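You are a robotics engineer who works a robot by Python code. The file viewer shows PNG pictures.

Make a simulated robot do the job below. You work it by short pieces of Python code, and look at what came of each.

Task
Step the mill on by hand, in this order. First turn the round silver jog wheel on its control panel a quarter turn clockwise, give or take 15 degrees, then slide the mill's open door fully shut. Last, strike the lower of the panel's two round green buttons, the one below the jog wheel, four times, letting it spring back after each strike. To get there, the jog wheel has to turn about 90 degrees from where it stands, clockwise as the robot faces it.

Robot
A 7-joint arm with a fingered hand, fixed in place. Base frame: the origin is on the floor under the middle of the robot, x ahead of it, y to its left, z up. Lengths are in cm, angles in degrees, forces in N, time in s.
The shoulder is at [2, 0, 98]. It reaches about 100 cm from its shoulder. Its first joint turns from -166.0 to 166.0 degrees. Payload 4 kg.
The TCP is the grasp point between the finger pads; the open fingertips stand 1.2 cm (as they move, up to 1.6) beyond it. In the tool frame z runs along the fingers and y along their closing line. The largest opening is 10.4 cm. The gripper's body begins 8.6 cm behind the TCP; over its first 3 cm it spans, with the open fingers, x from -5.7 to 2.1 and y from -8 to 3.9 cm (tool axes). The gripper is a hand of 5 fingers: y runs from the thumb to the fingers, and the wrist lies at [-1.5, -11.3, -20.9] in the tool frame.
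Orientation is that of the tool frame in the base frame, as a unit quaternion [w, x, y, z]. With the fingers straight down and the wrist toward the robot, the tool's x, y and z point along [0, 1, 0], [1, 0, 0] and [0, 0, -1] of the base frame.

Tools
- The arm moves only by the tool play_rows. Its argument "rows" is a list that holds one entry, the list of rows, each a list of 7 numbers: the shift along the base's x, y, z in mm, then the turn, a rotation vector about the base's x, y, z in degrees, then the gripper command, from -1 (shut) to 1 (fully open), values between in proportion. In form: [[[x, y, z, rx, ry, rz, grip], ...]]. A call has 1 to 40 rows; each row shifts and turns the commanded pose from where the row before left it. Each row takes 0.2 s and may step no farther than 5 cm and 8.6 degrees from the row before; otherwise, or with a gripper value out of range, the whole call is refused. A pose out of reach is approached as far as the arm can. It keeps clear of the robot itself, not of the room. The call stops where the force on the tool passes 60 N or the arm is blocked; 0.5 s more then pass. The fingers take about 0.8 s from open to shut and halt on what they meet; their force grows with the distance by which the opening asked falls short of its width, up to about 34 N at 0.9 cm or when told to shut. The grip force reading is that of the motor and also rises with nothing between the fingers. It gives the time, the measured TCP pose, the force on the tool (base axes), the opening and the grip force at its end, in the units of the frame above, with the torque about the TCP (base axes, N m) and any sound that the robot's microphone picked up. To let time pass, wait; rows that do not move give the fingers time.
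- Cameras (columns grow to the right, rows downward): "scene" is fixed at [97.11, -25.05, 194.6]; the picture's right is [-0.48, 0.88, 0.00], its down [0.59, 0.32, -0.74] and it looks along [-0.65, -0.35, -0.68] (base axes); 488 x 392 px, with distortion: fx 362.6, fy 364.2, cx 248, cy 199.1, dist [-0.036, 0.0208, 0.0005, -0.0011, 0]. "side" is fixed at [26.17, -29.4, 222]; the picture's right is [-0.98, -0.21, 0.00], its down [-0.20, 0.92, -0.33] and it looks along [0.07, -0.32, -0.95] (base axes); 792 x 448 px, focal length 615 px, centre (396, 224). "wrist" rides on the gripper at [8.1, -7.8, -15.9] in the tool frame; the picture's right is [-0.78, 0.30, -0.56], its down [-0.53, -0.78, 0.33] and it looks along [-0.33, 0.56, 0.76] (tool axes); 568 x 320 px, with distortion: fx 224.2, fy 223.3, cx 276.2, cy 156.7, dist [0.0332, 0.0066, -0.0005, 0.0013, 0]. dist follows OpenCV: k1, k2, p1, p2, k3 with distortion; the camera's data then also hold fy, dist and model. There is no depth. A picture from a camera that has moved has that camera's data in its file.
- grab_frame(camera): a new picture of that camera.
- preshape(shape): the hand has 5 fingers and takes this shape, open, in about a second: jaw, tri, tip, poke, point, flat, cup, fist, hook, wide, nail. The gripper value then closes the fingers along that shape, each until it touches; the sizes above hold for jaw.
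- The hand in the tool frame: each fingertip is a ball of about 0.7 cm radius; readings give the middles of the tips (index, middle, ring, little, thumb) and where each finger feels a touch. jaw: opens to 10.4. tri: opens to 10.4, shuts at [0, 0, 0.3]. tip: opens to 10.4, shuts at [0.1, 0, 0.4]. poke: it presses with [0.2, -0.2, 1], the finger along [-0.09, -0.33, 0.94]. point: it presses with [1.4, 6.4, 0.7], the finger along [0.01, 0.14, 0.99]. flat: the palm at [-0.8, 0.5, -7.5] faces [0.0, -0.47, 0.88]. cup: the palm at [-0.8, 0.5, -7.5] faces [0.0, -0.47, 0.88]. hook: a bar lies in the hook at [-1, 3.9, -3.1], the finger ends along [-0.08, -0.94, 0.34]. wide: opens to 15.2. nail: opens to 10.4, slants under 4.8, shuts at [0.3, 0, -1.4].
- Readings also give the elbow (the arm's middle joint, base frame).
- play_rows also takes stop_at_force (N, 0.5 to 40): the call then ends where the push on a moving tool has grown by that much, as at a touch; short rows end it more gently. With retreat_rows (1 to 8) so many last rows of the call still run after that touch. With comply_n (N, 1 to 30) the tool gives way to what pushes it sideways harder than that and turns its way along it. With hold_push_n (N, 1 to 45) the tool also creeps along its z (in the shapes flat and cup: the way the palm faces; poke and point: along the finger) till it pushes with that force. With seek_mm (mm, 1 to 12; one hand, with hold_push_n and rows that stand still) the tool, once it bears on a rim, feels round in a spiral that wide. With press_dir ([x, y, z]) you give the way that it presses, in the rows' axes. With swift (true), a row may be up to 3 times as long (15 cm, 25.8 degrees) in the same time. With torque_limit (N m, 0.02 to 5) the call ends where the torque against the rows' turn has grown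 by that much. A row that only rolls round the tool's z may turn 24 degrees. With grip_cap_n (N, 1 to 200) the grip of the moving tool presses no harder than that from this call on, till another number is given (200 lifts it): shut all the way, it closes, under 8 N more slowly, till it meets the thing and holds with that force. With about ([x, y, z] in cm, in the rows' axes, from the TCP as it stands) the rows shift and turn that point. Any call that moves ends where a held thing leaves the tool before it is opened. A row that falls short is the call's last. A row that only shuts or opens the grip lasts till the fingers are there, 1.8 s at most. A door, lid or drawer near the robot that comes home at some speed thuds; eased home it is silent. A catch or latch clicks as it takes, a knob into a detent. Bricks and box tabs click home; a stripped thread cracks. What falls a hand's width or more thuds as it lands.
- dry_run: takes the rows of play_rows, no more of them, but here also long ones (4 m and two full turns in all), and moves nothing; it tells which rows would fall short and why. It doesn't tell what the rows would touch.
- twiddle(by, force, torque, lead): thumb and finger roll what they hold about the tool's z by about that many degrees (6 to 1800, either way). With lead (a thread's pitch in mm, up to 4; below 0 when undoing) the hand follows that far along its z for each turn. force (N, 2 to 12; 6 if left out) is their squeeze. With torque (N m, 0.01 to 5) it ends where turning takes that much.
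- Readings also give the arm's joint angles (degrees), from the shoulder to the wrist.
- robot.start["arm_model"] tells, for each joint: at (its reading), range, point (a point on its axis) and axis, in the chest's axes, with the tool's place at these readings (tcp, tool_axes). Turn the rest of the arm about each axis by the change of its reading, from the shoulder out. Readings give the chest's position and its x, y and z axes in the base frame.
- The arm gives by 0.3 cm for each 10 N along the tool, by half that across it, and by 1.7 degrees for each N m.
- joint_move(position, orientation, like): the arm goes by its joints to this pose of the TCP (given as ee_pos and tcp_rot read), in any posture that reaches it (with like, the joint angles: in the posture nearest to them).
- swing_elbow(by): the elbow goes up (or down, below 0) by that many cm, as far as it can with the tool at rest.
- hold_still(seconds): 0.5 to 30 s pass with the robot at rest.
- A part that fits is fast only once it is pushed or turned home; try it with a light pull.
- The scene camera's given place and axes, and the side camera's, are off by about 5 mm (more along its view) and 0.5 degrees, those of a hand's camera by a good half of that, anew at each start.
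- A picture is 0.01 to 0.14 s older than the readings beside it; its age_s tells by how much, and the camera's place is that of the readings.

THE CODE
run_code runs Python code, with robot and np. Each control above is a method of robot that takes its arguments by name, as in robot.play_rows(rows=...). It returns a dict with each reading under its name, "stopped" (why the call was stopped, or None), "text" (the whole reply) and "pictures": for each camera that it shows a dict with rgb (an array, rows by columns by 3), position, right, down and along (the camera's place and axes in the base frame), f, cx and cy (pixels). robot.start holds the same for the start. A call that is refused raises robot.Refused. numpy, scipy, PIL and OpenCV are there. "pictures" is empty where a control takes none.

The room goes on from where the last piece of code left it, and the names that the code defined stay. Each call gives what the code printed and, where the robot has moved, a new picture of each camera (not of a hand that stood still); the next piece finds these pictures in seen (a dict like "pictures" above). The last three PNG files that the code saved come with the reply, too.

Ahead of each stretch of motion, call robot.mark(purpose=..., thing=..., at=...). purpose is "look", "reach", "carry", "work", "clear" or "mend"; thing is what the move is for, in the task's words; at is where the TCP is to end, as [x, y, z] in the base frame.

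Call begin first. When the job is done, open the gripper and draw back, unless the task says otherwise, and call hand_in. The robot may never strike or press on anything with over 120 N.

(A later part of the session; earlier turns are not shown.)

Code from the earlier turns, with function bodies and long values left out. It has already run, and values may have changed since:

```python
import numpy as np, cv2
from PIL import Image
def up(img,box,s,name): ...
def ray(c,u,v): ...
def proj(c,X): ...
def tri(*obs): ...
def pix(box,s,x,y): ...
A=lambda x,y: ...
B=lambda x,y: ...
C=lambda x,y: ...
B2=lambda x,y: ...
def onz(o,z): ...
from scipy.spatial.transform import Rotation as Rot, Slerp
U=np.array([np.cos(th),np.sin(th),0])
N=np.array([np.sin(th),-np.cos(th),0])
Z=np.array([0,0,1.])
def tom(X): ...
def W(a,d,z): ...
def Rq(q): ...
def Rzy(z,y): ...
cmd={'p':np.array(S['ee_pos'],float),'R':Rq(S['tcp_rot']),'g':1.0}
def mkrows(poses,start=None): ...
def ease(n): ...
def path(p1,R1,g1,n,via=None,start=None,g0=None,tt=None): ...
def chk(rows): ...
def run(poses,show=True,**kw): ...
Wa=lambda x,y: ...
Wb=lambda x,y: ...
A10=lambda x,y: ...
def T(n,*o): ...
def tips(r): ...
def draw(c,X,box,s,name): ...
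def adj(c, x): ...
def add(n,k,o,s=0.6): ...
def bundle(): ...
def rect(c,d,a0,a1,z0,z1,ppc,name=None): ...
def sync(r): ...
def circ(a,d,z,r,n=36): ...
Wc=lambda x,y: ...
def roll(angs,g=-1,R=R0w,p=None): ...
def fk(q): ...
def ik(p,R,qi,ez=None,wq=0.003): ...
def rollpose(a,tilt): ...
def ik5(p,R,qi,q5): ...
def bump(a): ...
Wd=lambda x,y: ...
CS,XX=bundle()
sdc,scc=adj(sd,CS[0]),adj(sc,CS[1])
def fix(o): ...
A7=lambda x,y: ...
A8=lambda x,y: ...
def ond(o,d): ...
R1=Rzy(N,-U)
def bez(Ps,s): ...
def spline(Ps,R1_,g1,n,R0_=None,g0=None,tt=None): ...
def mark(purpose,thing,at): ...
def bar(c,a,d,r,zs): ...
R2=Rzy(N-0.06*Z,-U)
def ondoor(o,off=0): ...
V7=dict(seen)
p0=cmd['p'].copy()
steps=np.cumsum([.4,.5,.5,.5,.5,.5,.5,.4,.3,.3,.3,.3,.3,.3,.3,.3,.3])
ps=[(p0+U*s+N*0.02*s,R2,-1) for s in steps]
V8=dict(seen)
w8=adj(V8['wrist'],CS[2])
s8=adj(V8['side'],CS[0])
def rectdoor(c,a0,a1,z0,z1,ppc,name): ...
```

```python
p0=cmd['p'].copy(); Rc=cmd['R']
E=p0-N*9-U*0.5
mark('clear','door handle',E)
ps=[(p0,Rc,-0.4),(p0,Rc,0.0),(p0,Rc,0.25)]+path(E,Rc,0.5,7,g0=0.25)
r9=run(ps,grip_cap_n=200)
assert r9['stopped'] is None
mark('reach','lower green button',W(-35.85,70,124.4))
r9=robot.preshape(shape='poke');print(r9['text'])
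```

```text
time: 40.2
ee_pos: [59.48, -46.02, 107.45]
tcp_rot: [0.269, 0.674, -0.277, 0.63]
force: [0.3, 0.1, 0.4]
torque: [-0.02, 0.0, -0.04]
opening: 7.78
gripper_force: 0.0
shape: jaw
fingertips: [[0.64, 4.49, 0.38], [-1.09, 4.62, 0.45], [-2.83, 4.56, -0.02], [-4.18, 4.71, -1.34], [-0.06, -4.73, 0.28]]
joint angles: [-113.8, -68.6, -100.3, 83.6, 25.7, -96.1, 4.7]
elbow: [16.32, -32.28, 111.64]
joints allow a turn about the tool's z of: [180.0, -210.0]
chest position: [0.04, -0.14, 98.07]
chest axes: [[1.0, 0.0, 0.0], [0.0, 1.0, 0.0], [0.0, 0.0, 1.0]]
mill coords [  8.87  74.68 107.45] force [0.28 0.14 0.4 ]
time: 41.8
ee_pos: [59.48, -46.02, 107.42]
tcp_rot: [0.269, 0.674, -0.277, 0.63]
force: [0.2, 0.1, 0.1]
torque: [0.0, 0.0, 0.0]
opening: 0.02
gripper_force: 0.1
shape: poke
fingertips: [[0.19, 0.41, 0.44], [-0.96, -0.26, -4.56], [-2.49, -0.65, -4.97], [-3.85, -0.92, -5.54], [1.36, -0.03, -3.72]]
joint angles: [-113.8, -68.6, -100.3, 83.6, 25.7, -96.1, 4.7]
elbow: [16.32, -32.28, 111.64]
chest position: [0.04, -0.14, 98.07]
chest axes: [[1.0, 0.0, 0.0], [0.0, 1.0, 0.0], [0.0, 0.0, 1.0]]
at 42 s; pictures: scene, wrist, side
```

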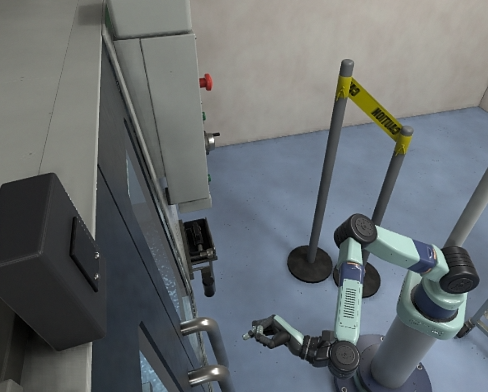

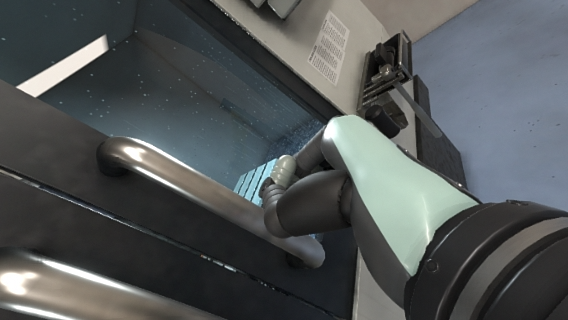

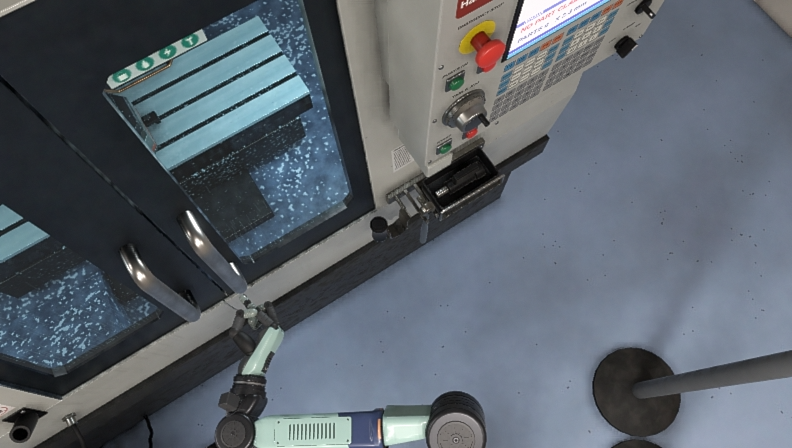

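```python
V9=dict(seen); sync(r9)
rectdoor(adj(V9['wrist'],CS[2]),22,2,126,100,40,'a.png')
fd=np.array([-0.09,-0.33,0.94]);fd/=np.linalg.norm(fd)
f0=R1.apply(fd); ax=np.cross(f0,N); Rp=Rot.from_rotvec(ax/np.linalg.norm(ax)*np.arcsin(np.linalg.norm(ax)))*R1
print(tom(Rp.apply(fd)),[tom(Rp.apply(v)) for v in np.eye(3)])
tipc=np.array(r9['fingertips'][0])
BT=np.array([-35.85,73.7,124.4])
def tcp_for(a,d,z,tc): return W(a,d-0.7,z)-Rp.apply(tc)   # d = depth of the finger's front
PB=tcp_for(BT[0],BT[1]-3,BT[2],tipc)
ps=spline([cmd['p'],W(0,66,111),W(-33,58,124),PB],Rp,1,20); chk(mkrows(ps))
print(np.array([tom(p[0]) for p in ps]))
print(robot.dry_run(rows=[mkrows(ps+[(PB+N*4,Rp,1)])])['text'])
q=np.array(r9['joint angles'])
for pp,RR,g in ps: q,e=ik(pp,RR,q)
print(q.round(0),e,[tom(x) for x in fk(q)[2][3:]])
```

```text
[ 0.  1. -0.] [array([ 0.02, -0.09,  1.  ]), array([-0.94, -0.33, -0.02]), array([-0.33,  0.94,  0.09])]
n 20 max step 43.8 1.7
[[  8.3   74.15 107.65]
 [  7.58  73.55 107.94]
 [  6.57  72.8  108.34]
 [  5.16  71.88 108.9 ]
 [  3.26  70.79 109.66]
 [  0.83  69.59 110.62]
 [ -2.12  68.33 111.79]
 [ -5.54  67.09 113.13]
 [ -9.31  65.95 114.61]
 [-13.3   65.   116.15]
 [-17.34  64.3  117.71]
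 [-21.25  63.91 119.21]
 [-24.88  63.88 120.58]
 [-28.06  64.22 121.76]
 [-30.69  64.91 122.71]
 [-32.66  65.9  123.4 ]
 [-33.97  67.01 123.83]
 [-34.72  68.06 124.05]
 [-35.11  68.96 124.15]
 [-35.32  69.74 124.18]]
every row is in reach
fingertips at the last pose, as now bent (base frame): [[27.7, -77.5, 124.5], [26.2, -72.9, 123.0], [26.5, -72.4, 121.4], [26.5, -71.9, 119.9], [26.2, -73.6, 125.1]]
[-74. -62. -89.  75.  25. -72.  -3.] 5.720584918833538e-05 [array([-28.16,  17.81, 115.67]), array([-24.82,  29.38, 117.36]), array([-17.73,  53.96, 120.98]), array([-23.55,  57.82, 121.41])]
at 42 s; pictures: scene, wrist, side, a.png
```

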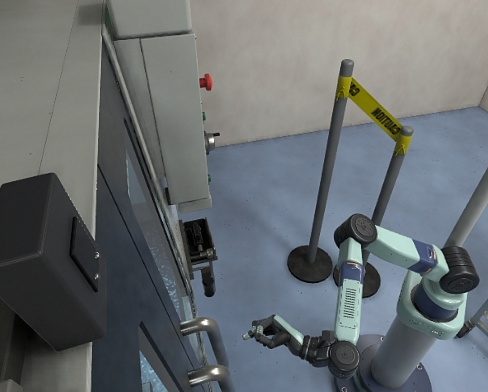

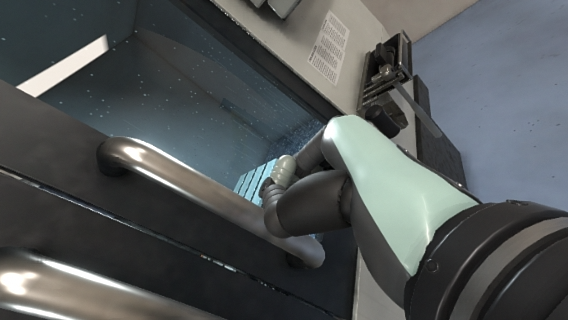

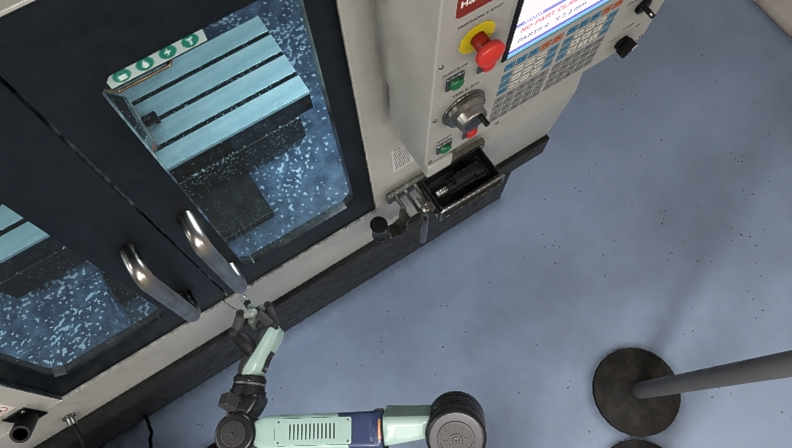

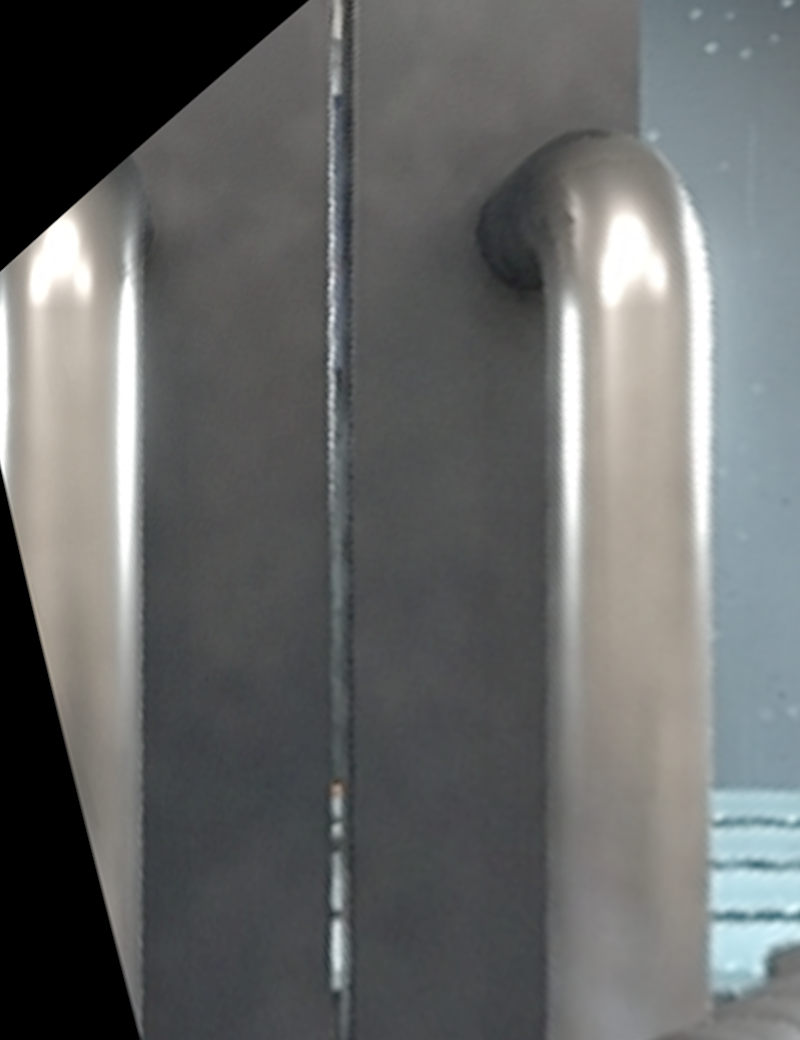

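```python
ps=spline([cmd['p'],W(-2,69,112),W(-33,60,124),PB],Rp,1,19); chk(mkrows(ps))
mark('reach','lower green button',PB)
r10=run(ps)
V10=dict(seen)
```

```text
n 19 max step 45.0 1.8
time: 46.2
ee_pos: [25.14, -74.16, 124.24]
tcp_rot: [0.382, 0.569, -0.362, 0.632]
force: [0.0, 1.2, 0.7]
torque: [-0.01, 0.02, 0.0]
opening: 0.02
gripper_force: 0.0
shape: poke
fingertips: [[0.16, 0.09, 0.26], [-0.89, -0.43, -4.67], [-2.53, -0.84, -5.64], [-3.65, -0.77, -6.24], [0.69, -0.24, -4.15]]
joint angles: [-74.6, -61.5, -89.8, 74.2, 26.6, -71.3, -2.8]
elbow: [-6.96, -32.36, 116.14]
joints allow a turn about the tool's z of: [200.0, -240.0]
chest position: [0.04, -0.14, 98.07]
chest axes: [[1.0, 0.0, 0.0], [0.0, 1.0, 0.0], [0.0, 0.0, 1.0]]
mill coords [-35.27  69.91 124.24] force [ 0.86 -0.84  0.7 ]
at 46 s; pictures: scene, wrist, side
```

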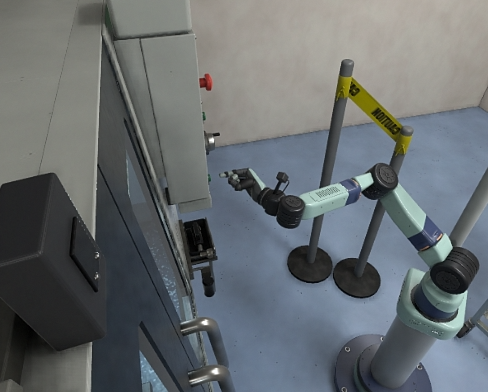

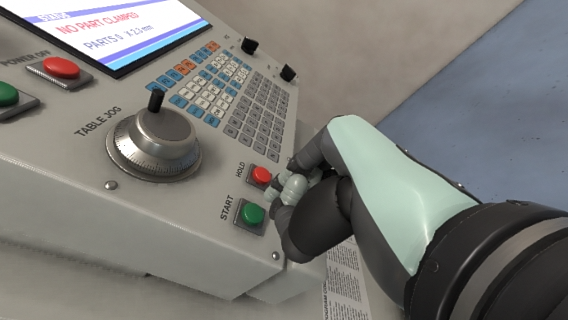

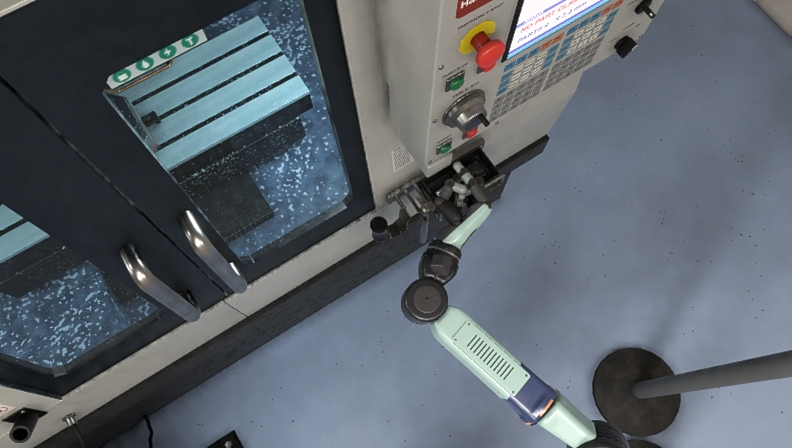

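```python
w10=V10['wrist']; tp=tips(r10); print('tip',tom(tp[0]))
draw(adj(w10,CS[2]),np.vstack([circ(BT[0],BT[1],BT[2],1.1,16),tp[0],tp[0]+N*3.5]),(220,160,310,250),10,'a.png')
draw(adj(V10['scene'],CS[1]),np.vstack([W(*BT),tp[0]]),(195,155,255,200),16,'b.png')
rect(adj(w10,CS[2]),71.26,-33.5,-43.5,140.5,130.5,90,'c.png');
```

```text
tip [-35.44  70.11 124.42]
at 46 s; pictures: a.png, b.png, c.png
```

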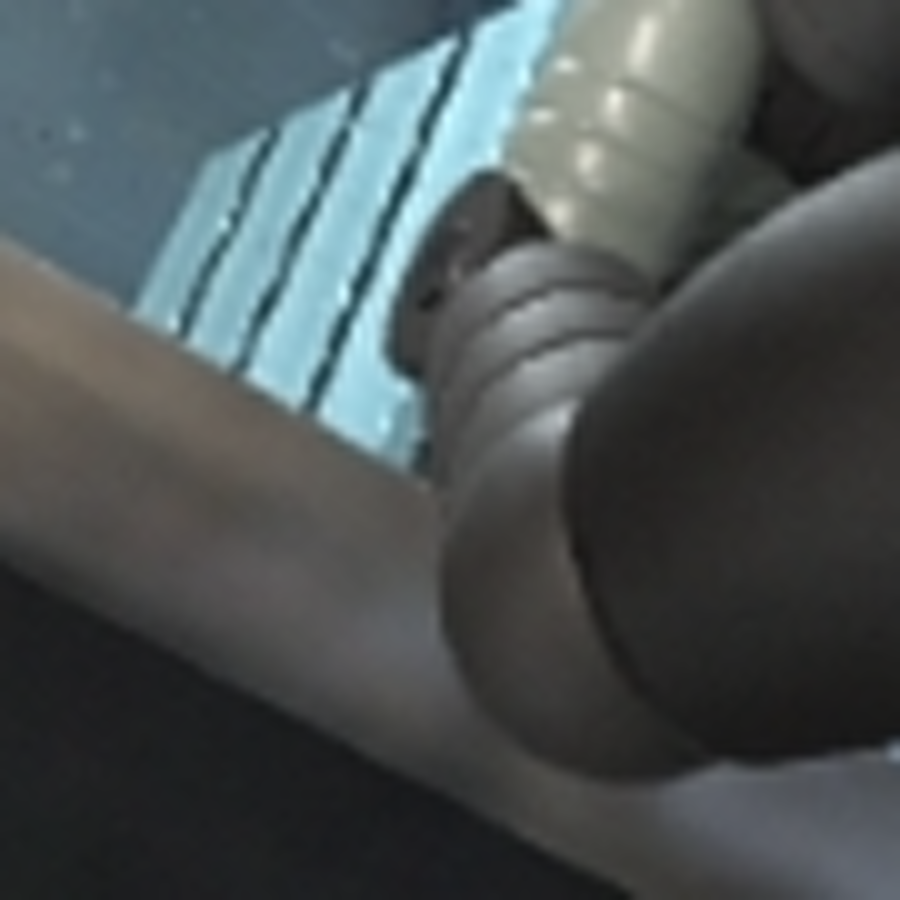

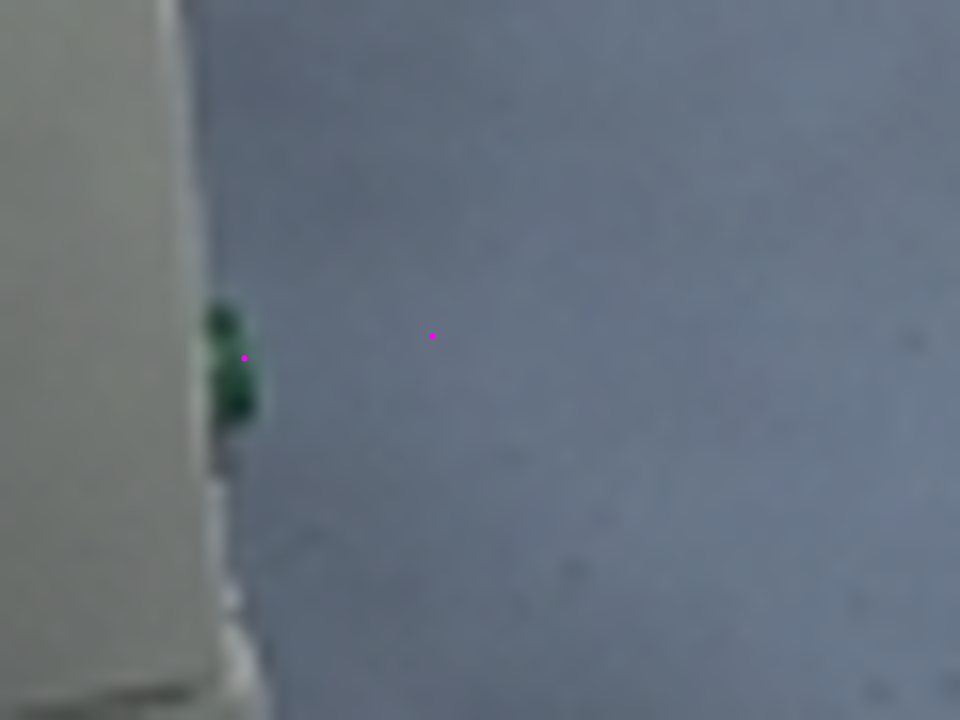

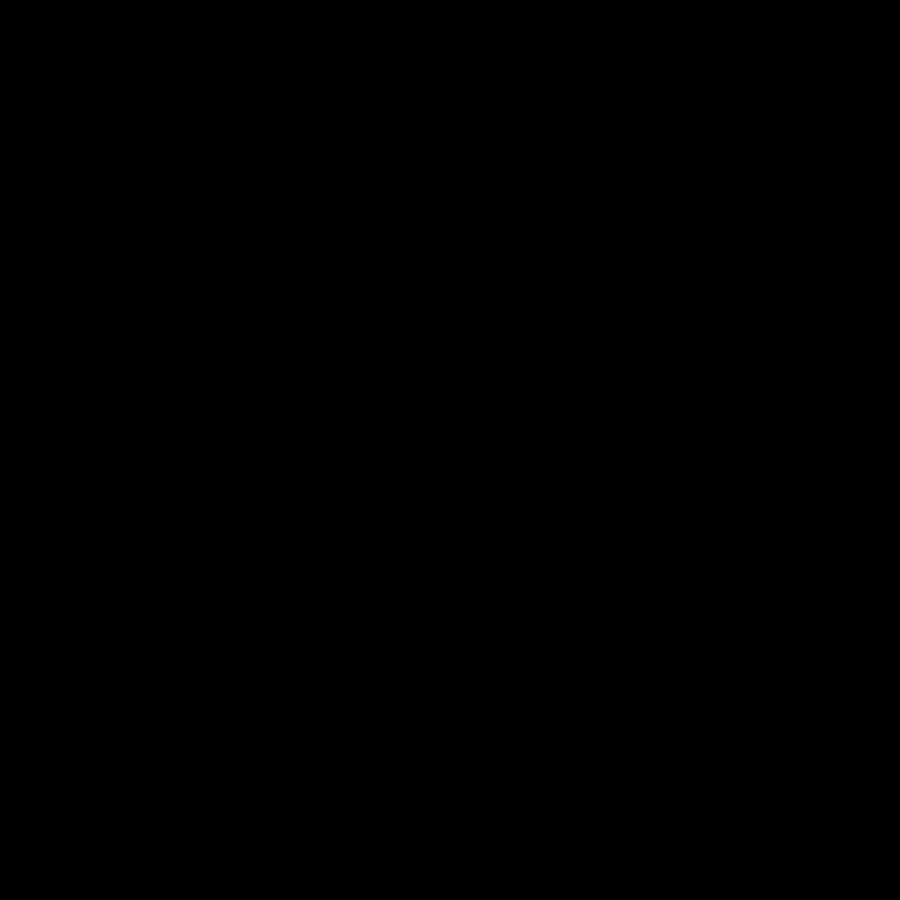

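```python
V10=dict(seen); w10=V10['wrist']; print(tom(w10['position']))
draw(adj(w10,CS[2]),np.vstack([circ(BT[0],BT[1],BT[2],1.1,16),tp[0],tp[0]+N*3.5]),(220,160,310,250),10,'a.png')
draw(adj(V10['scene'],CS[1]),np.vstack([W(*BT),tp[0]]),(195,155,255,200),16,'b.png')
rect(adj(w10,CS[2]),71.26,-33.5,-43.5,140.5,130.5,90,'c.png');
```

```text
[-22.64  56.69 131.1 ]
at 46 s; pictures: a.png, b.png, c.png
```

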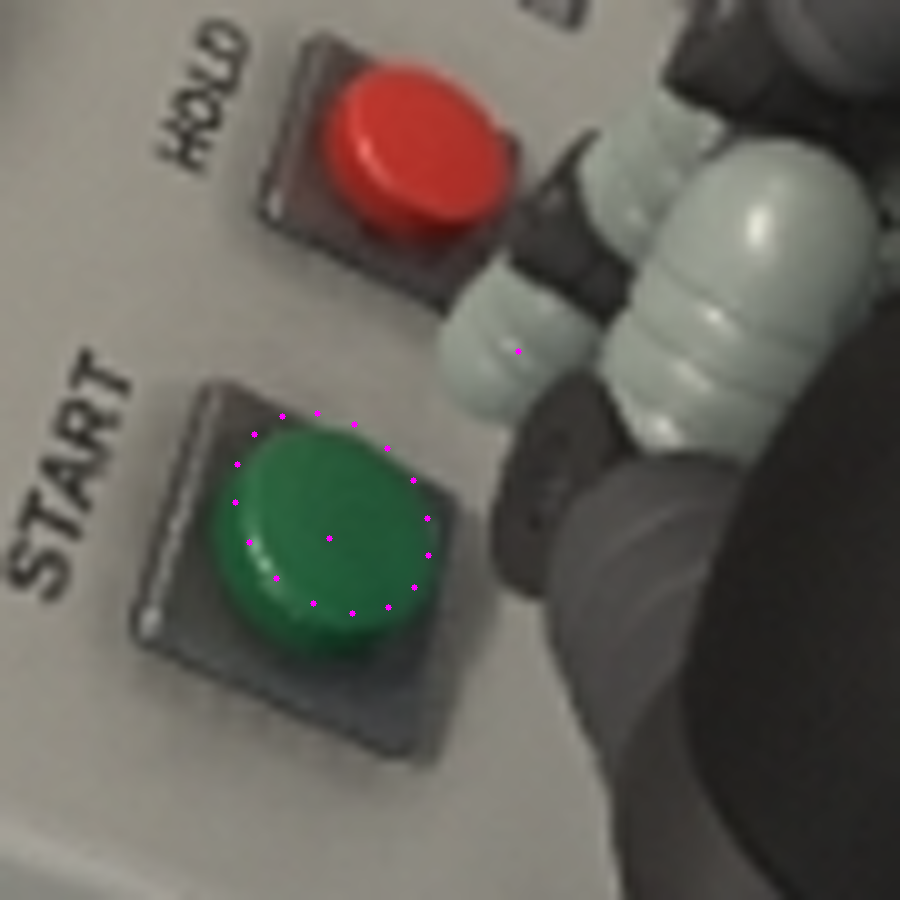

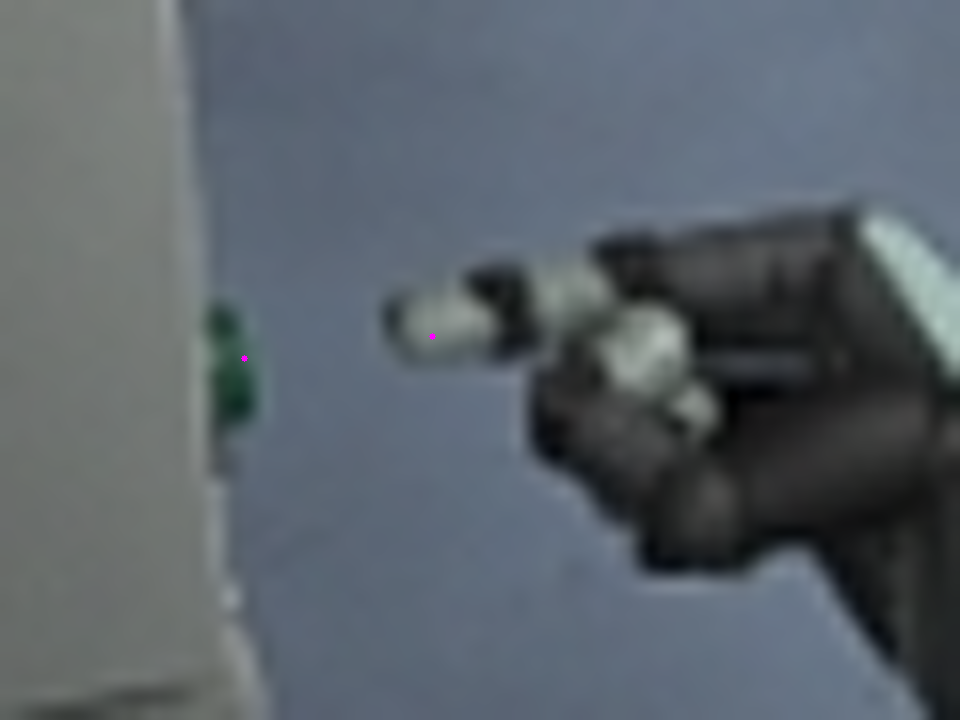

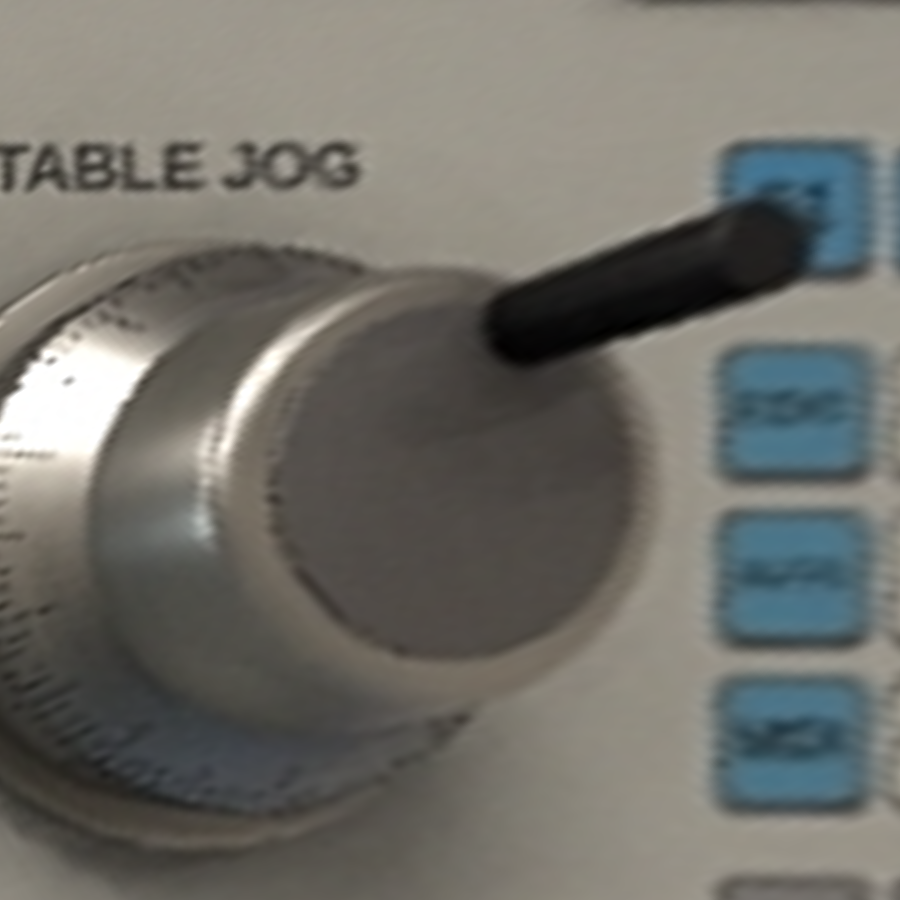

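```python
def strike(lead,lat=np.zeros(3),F=12):
    fw=list(lead)+[.3]*7
    rows=[]
    for i,s in enumerate(fw):
        d=N*s+(lat/3 if i<3 else 0)
        rows.append([float(x) for x in d*10]+[0,0,0,1])
    for s in (.8,.8,.4): rows.append([float(x) for x in -N*s*10]+[0,0,0,1])
    r=robot.play_rows(rows=[rows],stop_at_force=F,retreat_rows=3)
    sync(r); print(r['text']); print('tcp',tom(r['ee_pos']),'tip',tom(tips(r)[0]))
    return r
mark('work','lower green button',np.array(r10['ee_pos'])+N*3.5-U*.3)
s1=strike([.4,.48,.48,.48,.48],lat=-U*0.3-Z*0.07)
```

```text
time: 50.1
ee_pos: [25.66, -75.29, 124.22]
tcp_rot: [0.383, 0.568, -0.363, 0.631]
force: [-0.6, -0.6, -0.1]
torque: [0.03, -0.01, 0.0]
opening: 0.02
gripper_force: 0.0
shape: poke
fingertips: [[0.27, 0.09, 0.34], [-0.89, -0.43, -4.67], [-2.53, -0.84, -5.64], [-3.65, -0.77, -6.24], [0.69, -0.24, -4.15]]
joint angles: [-76.7, -62.3, -90.6, 71.2, 26.0, -70.3, -3.3]
elbow: [-5.84, -32.86, 115.67]
joints allow a turn about the tool's z of: [200.0, -240.0]
a touch in row 11; it went on from row 13
chest position: [0.04, -0.14, 98.07]
chest axes: [[1.0, 0.0, 0.0], [0.0, 1.0, 0.0], [0.0, 0.0, 1.0]]
heard: click
tcp [-35.72  71.07 124.22] tip [-35.91  71.34 124.52]
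at 50 s; pictures: scene, wrist, side
```

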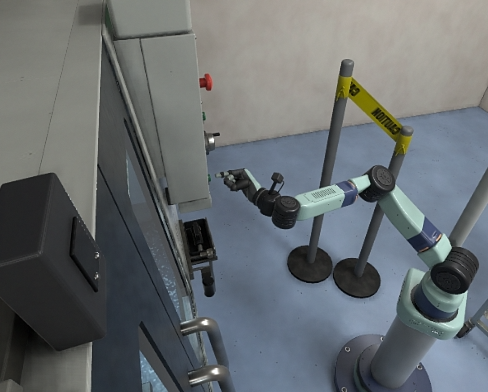

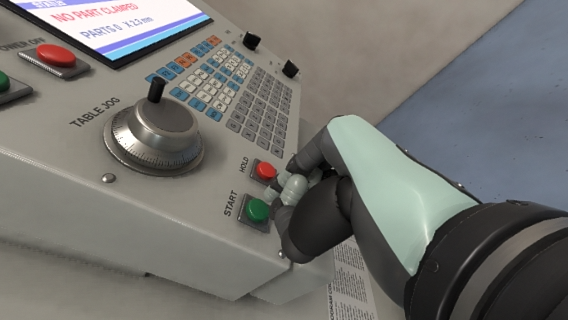

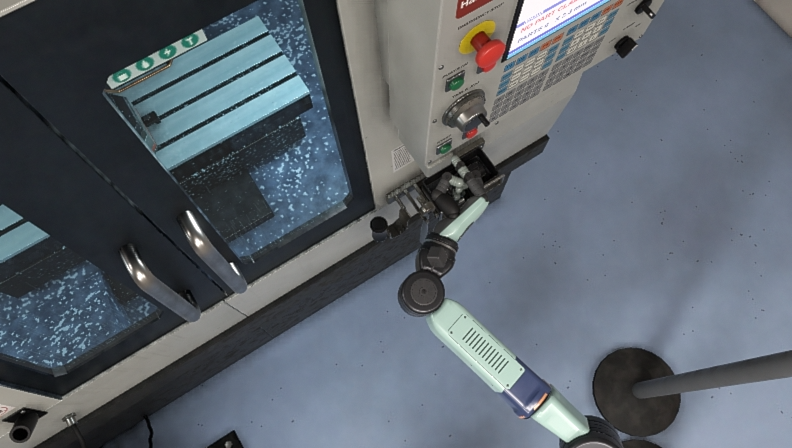

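```python
SS=[s1]
for k in range(3):
    s=strike([.45,.45,.4],lat=(U*0.1-Z*0.1) if k==0 else np.zeros(3)); SS.append(s); print('---')
    if 'click' not in s['text']: break
print(len(SS))
```

```text
time: 53.4
ee_pos: [25.61, -75.29, 124.02]
tcp_rot: [0.385, 0.567, -0.365, 0.63]
force: [0.0, -0.4, -0.2]
torque: [0.0, 0.0, 0.01]
opening: 0.02
gripper_force: 0.1
shape: poke
fingertips: [[0.19, 0.12, 0.2], [-0.89, -0.43, -4.67], [-2.53, -0.84, -5.64], [-3.65, -0.77, -6.24], [0.69, -0.24, -4.15]]
joint angles: [-76.8, -62.3, -90.6, 71.3, 25.8, -70.8, -3.2]
elbow: [-5.53, -33.06, 115.63]
joints allow a turn about the tool's z of: [200.0, -240.0]
a touch in row 9; it went on from row 11
chest position: [0.04, -0.14, 98.07]
chest axes: [[1.0, 0.0, 0.0], [0.0, 1.0, 0.0], [0.0, 0.0, 1.0]]
heard: click
tcp [-35.75  71.04 124.02] tip [-35.93  71.17 124.22]
---
time: 56.8
ee_pos: [25.77, -75.35, 124.06]
tcp_rot: [0.385, 0.567, -0.365, 0.63]
force: [0.2, 0.4, 0.6]
torque: [-0.01, 0.0, -0.01]
opening: 0.02
gripper_force: 0.1
shape: poke
fingertips: [[0.19, 0.12, 0.2], [-0.89, -0.43, -4.67], [-2.53, -0.84, -5.64], [-3.65, -0.77, -6.24], [0.69, -0.24, -4.15]]
joint angles: [-77.0, -62.4, -90.6, 71.2, 25.7, -70.9, -3.3]
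elbow: [-5.6, -32.93, 115.65]
joints allow a turn about the tool's z of: [200.0, -240.0]
a touch in row 9; it went on from row 11
chest position: [0.04, -0.14, 98.07]
chest axes: [[1.0, 0.0, 0.0], [0.0, 1.0, 0.0], [0.0, 0.0, 1.0]]
heard: click
tcp [-35.68  71.19 124.06] tip [-35.86  71.32 124.26]
---
time: 60.1
ee_pos: [25.75, -75.21, 124.27]
tcp_rot: [0.385, 0.567, -0.365, 0.63]
force: [-0.4, -0.1, -0.7]
torque: [0.04, 0.0, -0.01]
opening: 0.02
gripper_force: 0.0
shape: poke
fingertips: [[0.19, 0.12, 0.2], [-0.89, -0.43, -4.67], [-2.53, -0.84, -5.64], [-3.65, -0.77, -6.24], [0.69, -0.24, -4.15]]
joint angles: [-77.0, -62.5, -90.4, 71.1, 25.7, -70.8, -3.4]
elbow: [-5.6, -32.93, 115.65]
joints allow a turn about the tool's z of: [200.0, -240.0]
a touch in row 9; it went on from row 11
chest position: [0.04, -0.14, 98.07]
chest axes: [[1.0, 0.0, 0.0], [0.0, 1.0, 0.0], [0.0, 0.0, 1.0]]
heard: click
tcp [-35.6   71.08 124.27] tip [-35.77  71.21 124.47]
---
4
at 60 s; pictures: scene, wrist, side
```

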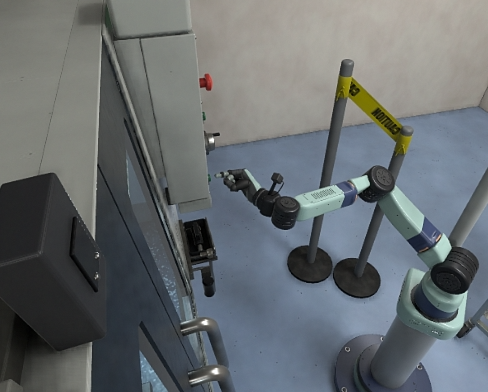

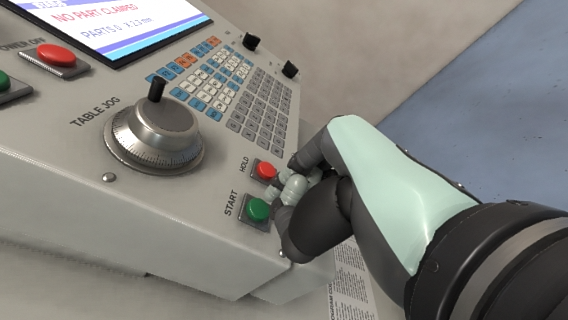

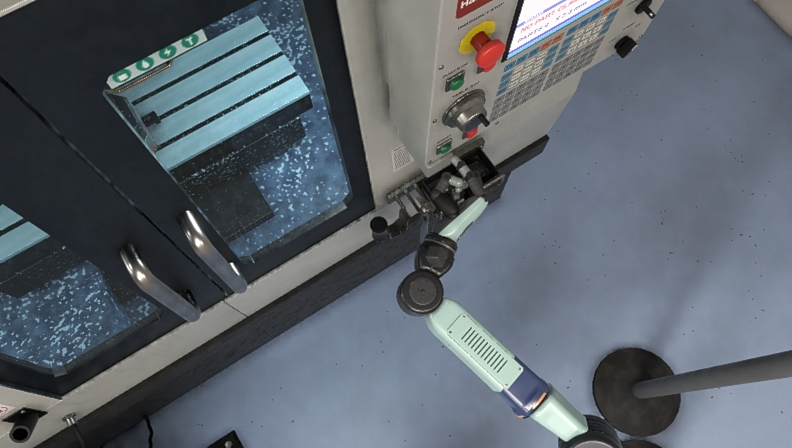

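```python
E=cmd['p']-N*16+U*2
ps=path(E,cmd['R'],1,8); chk(mkrows(ps))
t=robot.dry_run(rows=[mkrows(ps)])['text']; assert 'every row' in t,t
mark('clear','lower green button',E)
r11=run(ps)
r11=robot.preshape(shape='jaw');print(r11['text'])
```

```text
n 8 max step 32.9 0.0
time: 62.1
ee_pos: [15.73, -62.62, 124.05]
tcp_rot: [0.385, 0.567, -0.365, 0.63]
force: [-0.8, 0.3, 0.0]
torque: [-0.01, 0.01, 0.0]
opening: 0.02
gripper_force: 0.1
shape: poke
fingertips: [[0.2, -0.06, 0.33], [-0.89, -0.43, -4.67], [-2.53, -0.84, -5.64], [-3.65, -0.77, -6.24], [0.69, -0.24, -4.15]]
joint angles: [-50.7, -57.0, -77.7, 102.3, 32.0, -78.7, 1.4]
elbow: [-18.32, -24.99, 118.72]
joints allow a turn about the tool's z of: [200.0, -270.0]
chest position: [0.04, -0.14, 98.07]
chest axes: [[1.0, 0.0, 0.0], [0.0, 1.0, 0.0], [0.0, 0.0, 1.0]]
mill coords [-33.64  55.11 124.05] force [-0.35 -0.78  0.  ]
time: 63.0
ee_pos: [15.73, -62.64, 124.04]
tcp_rot: [0.385, 0.567, -0.365, 0.63]
force: [0.1, -0.4, -0.2]
torque: [-0.01, 0.0, -0.01]
opening: 9.65
gripper_force: 0.0
shape: jaw
fingertips: [[0.57, 5.49, 0.33], [-1.05, 5.59, 0.43], [-2.66, 5.09, 0.13], [-4.32, 4.78, -1.48], [-0.04, -5.57, 0.27]]
joint angles: [-50.7, -57.0, -77.7, 102.3, 32.0, -78.7, 1.4]
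elbow: [-18.32, -24.99, 118.72]
chest position: [0.04, -0.14, 98.07]
chest axes: [[1.0, 0.0, 0.0], [0.0, 1.0, 0.0], [0.0, 0.0, 1.0]]
at 63 s; pictures: scene, wrist, side
```

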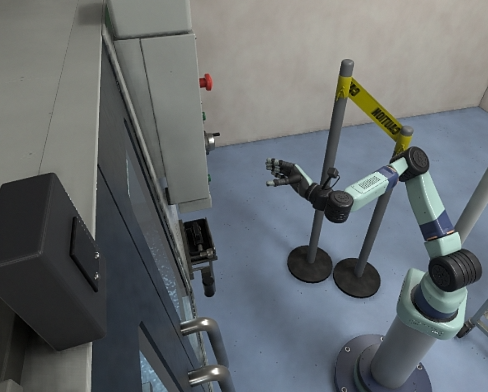

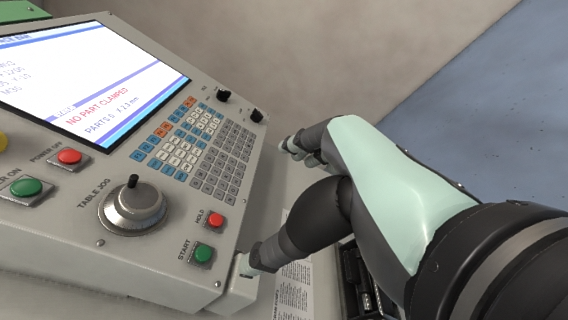

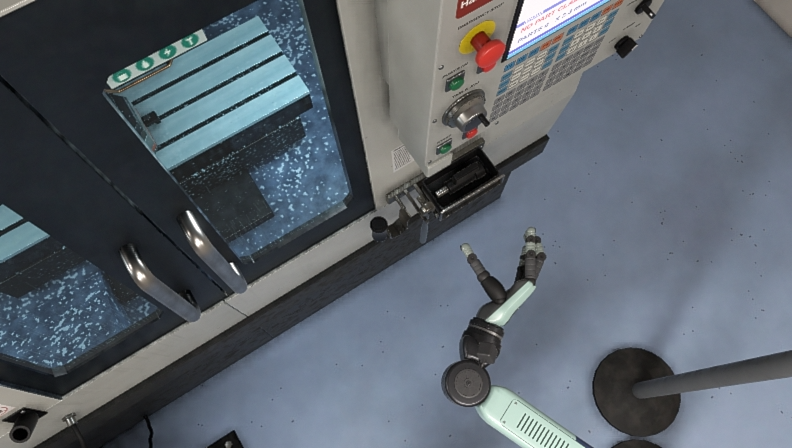

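Request:
hand_in()

```text
Handed in.
```

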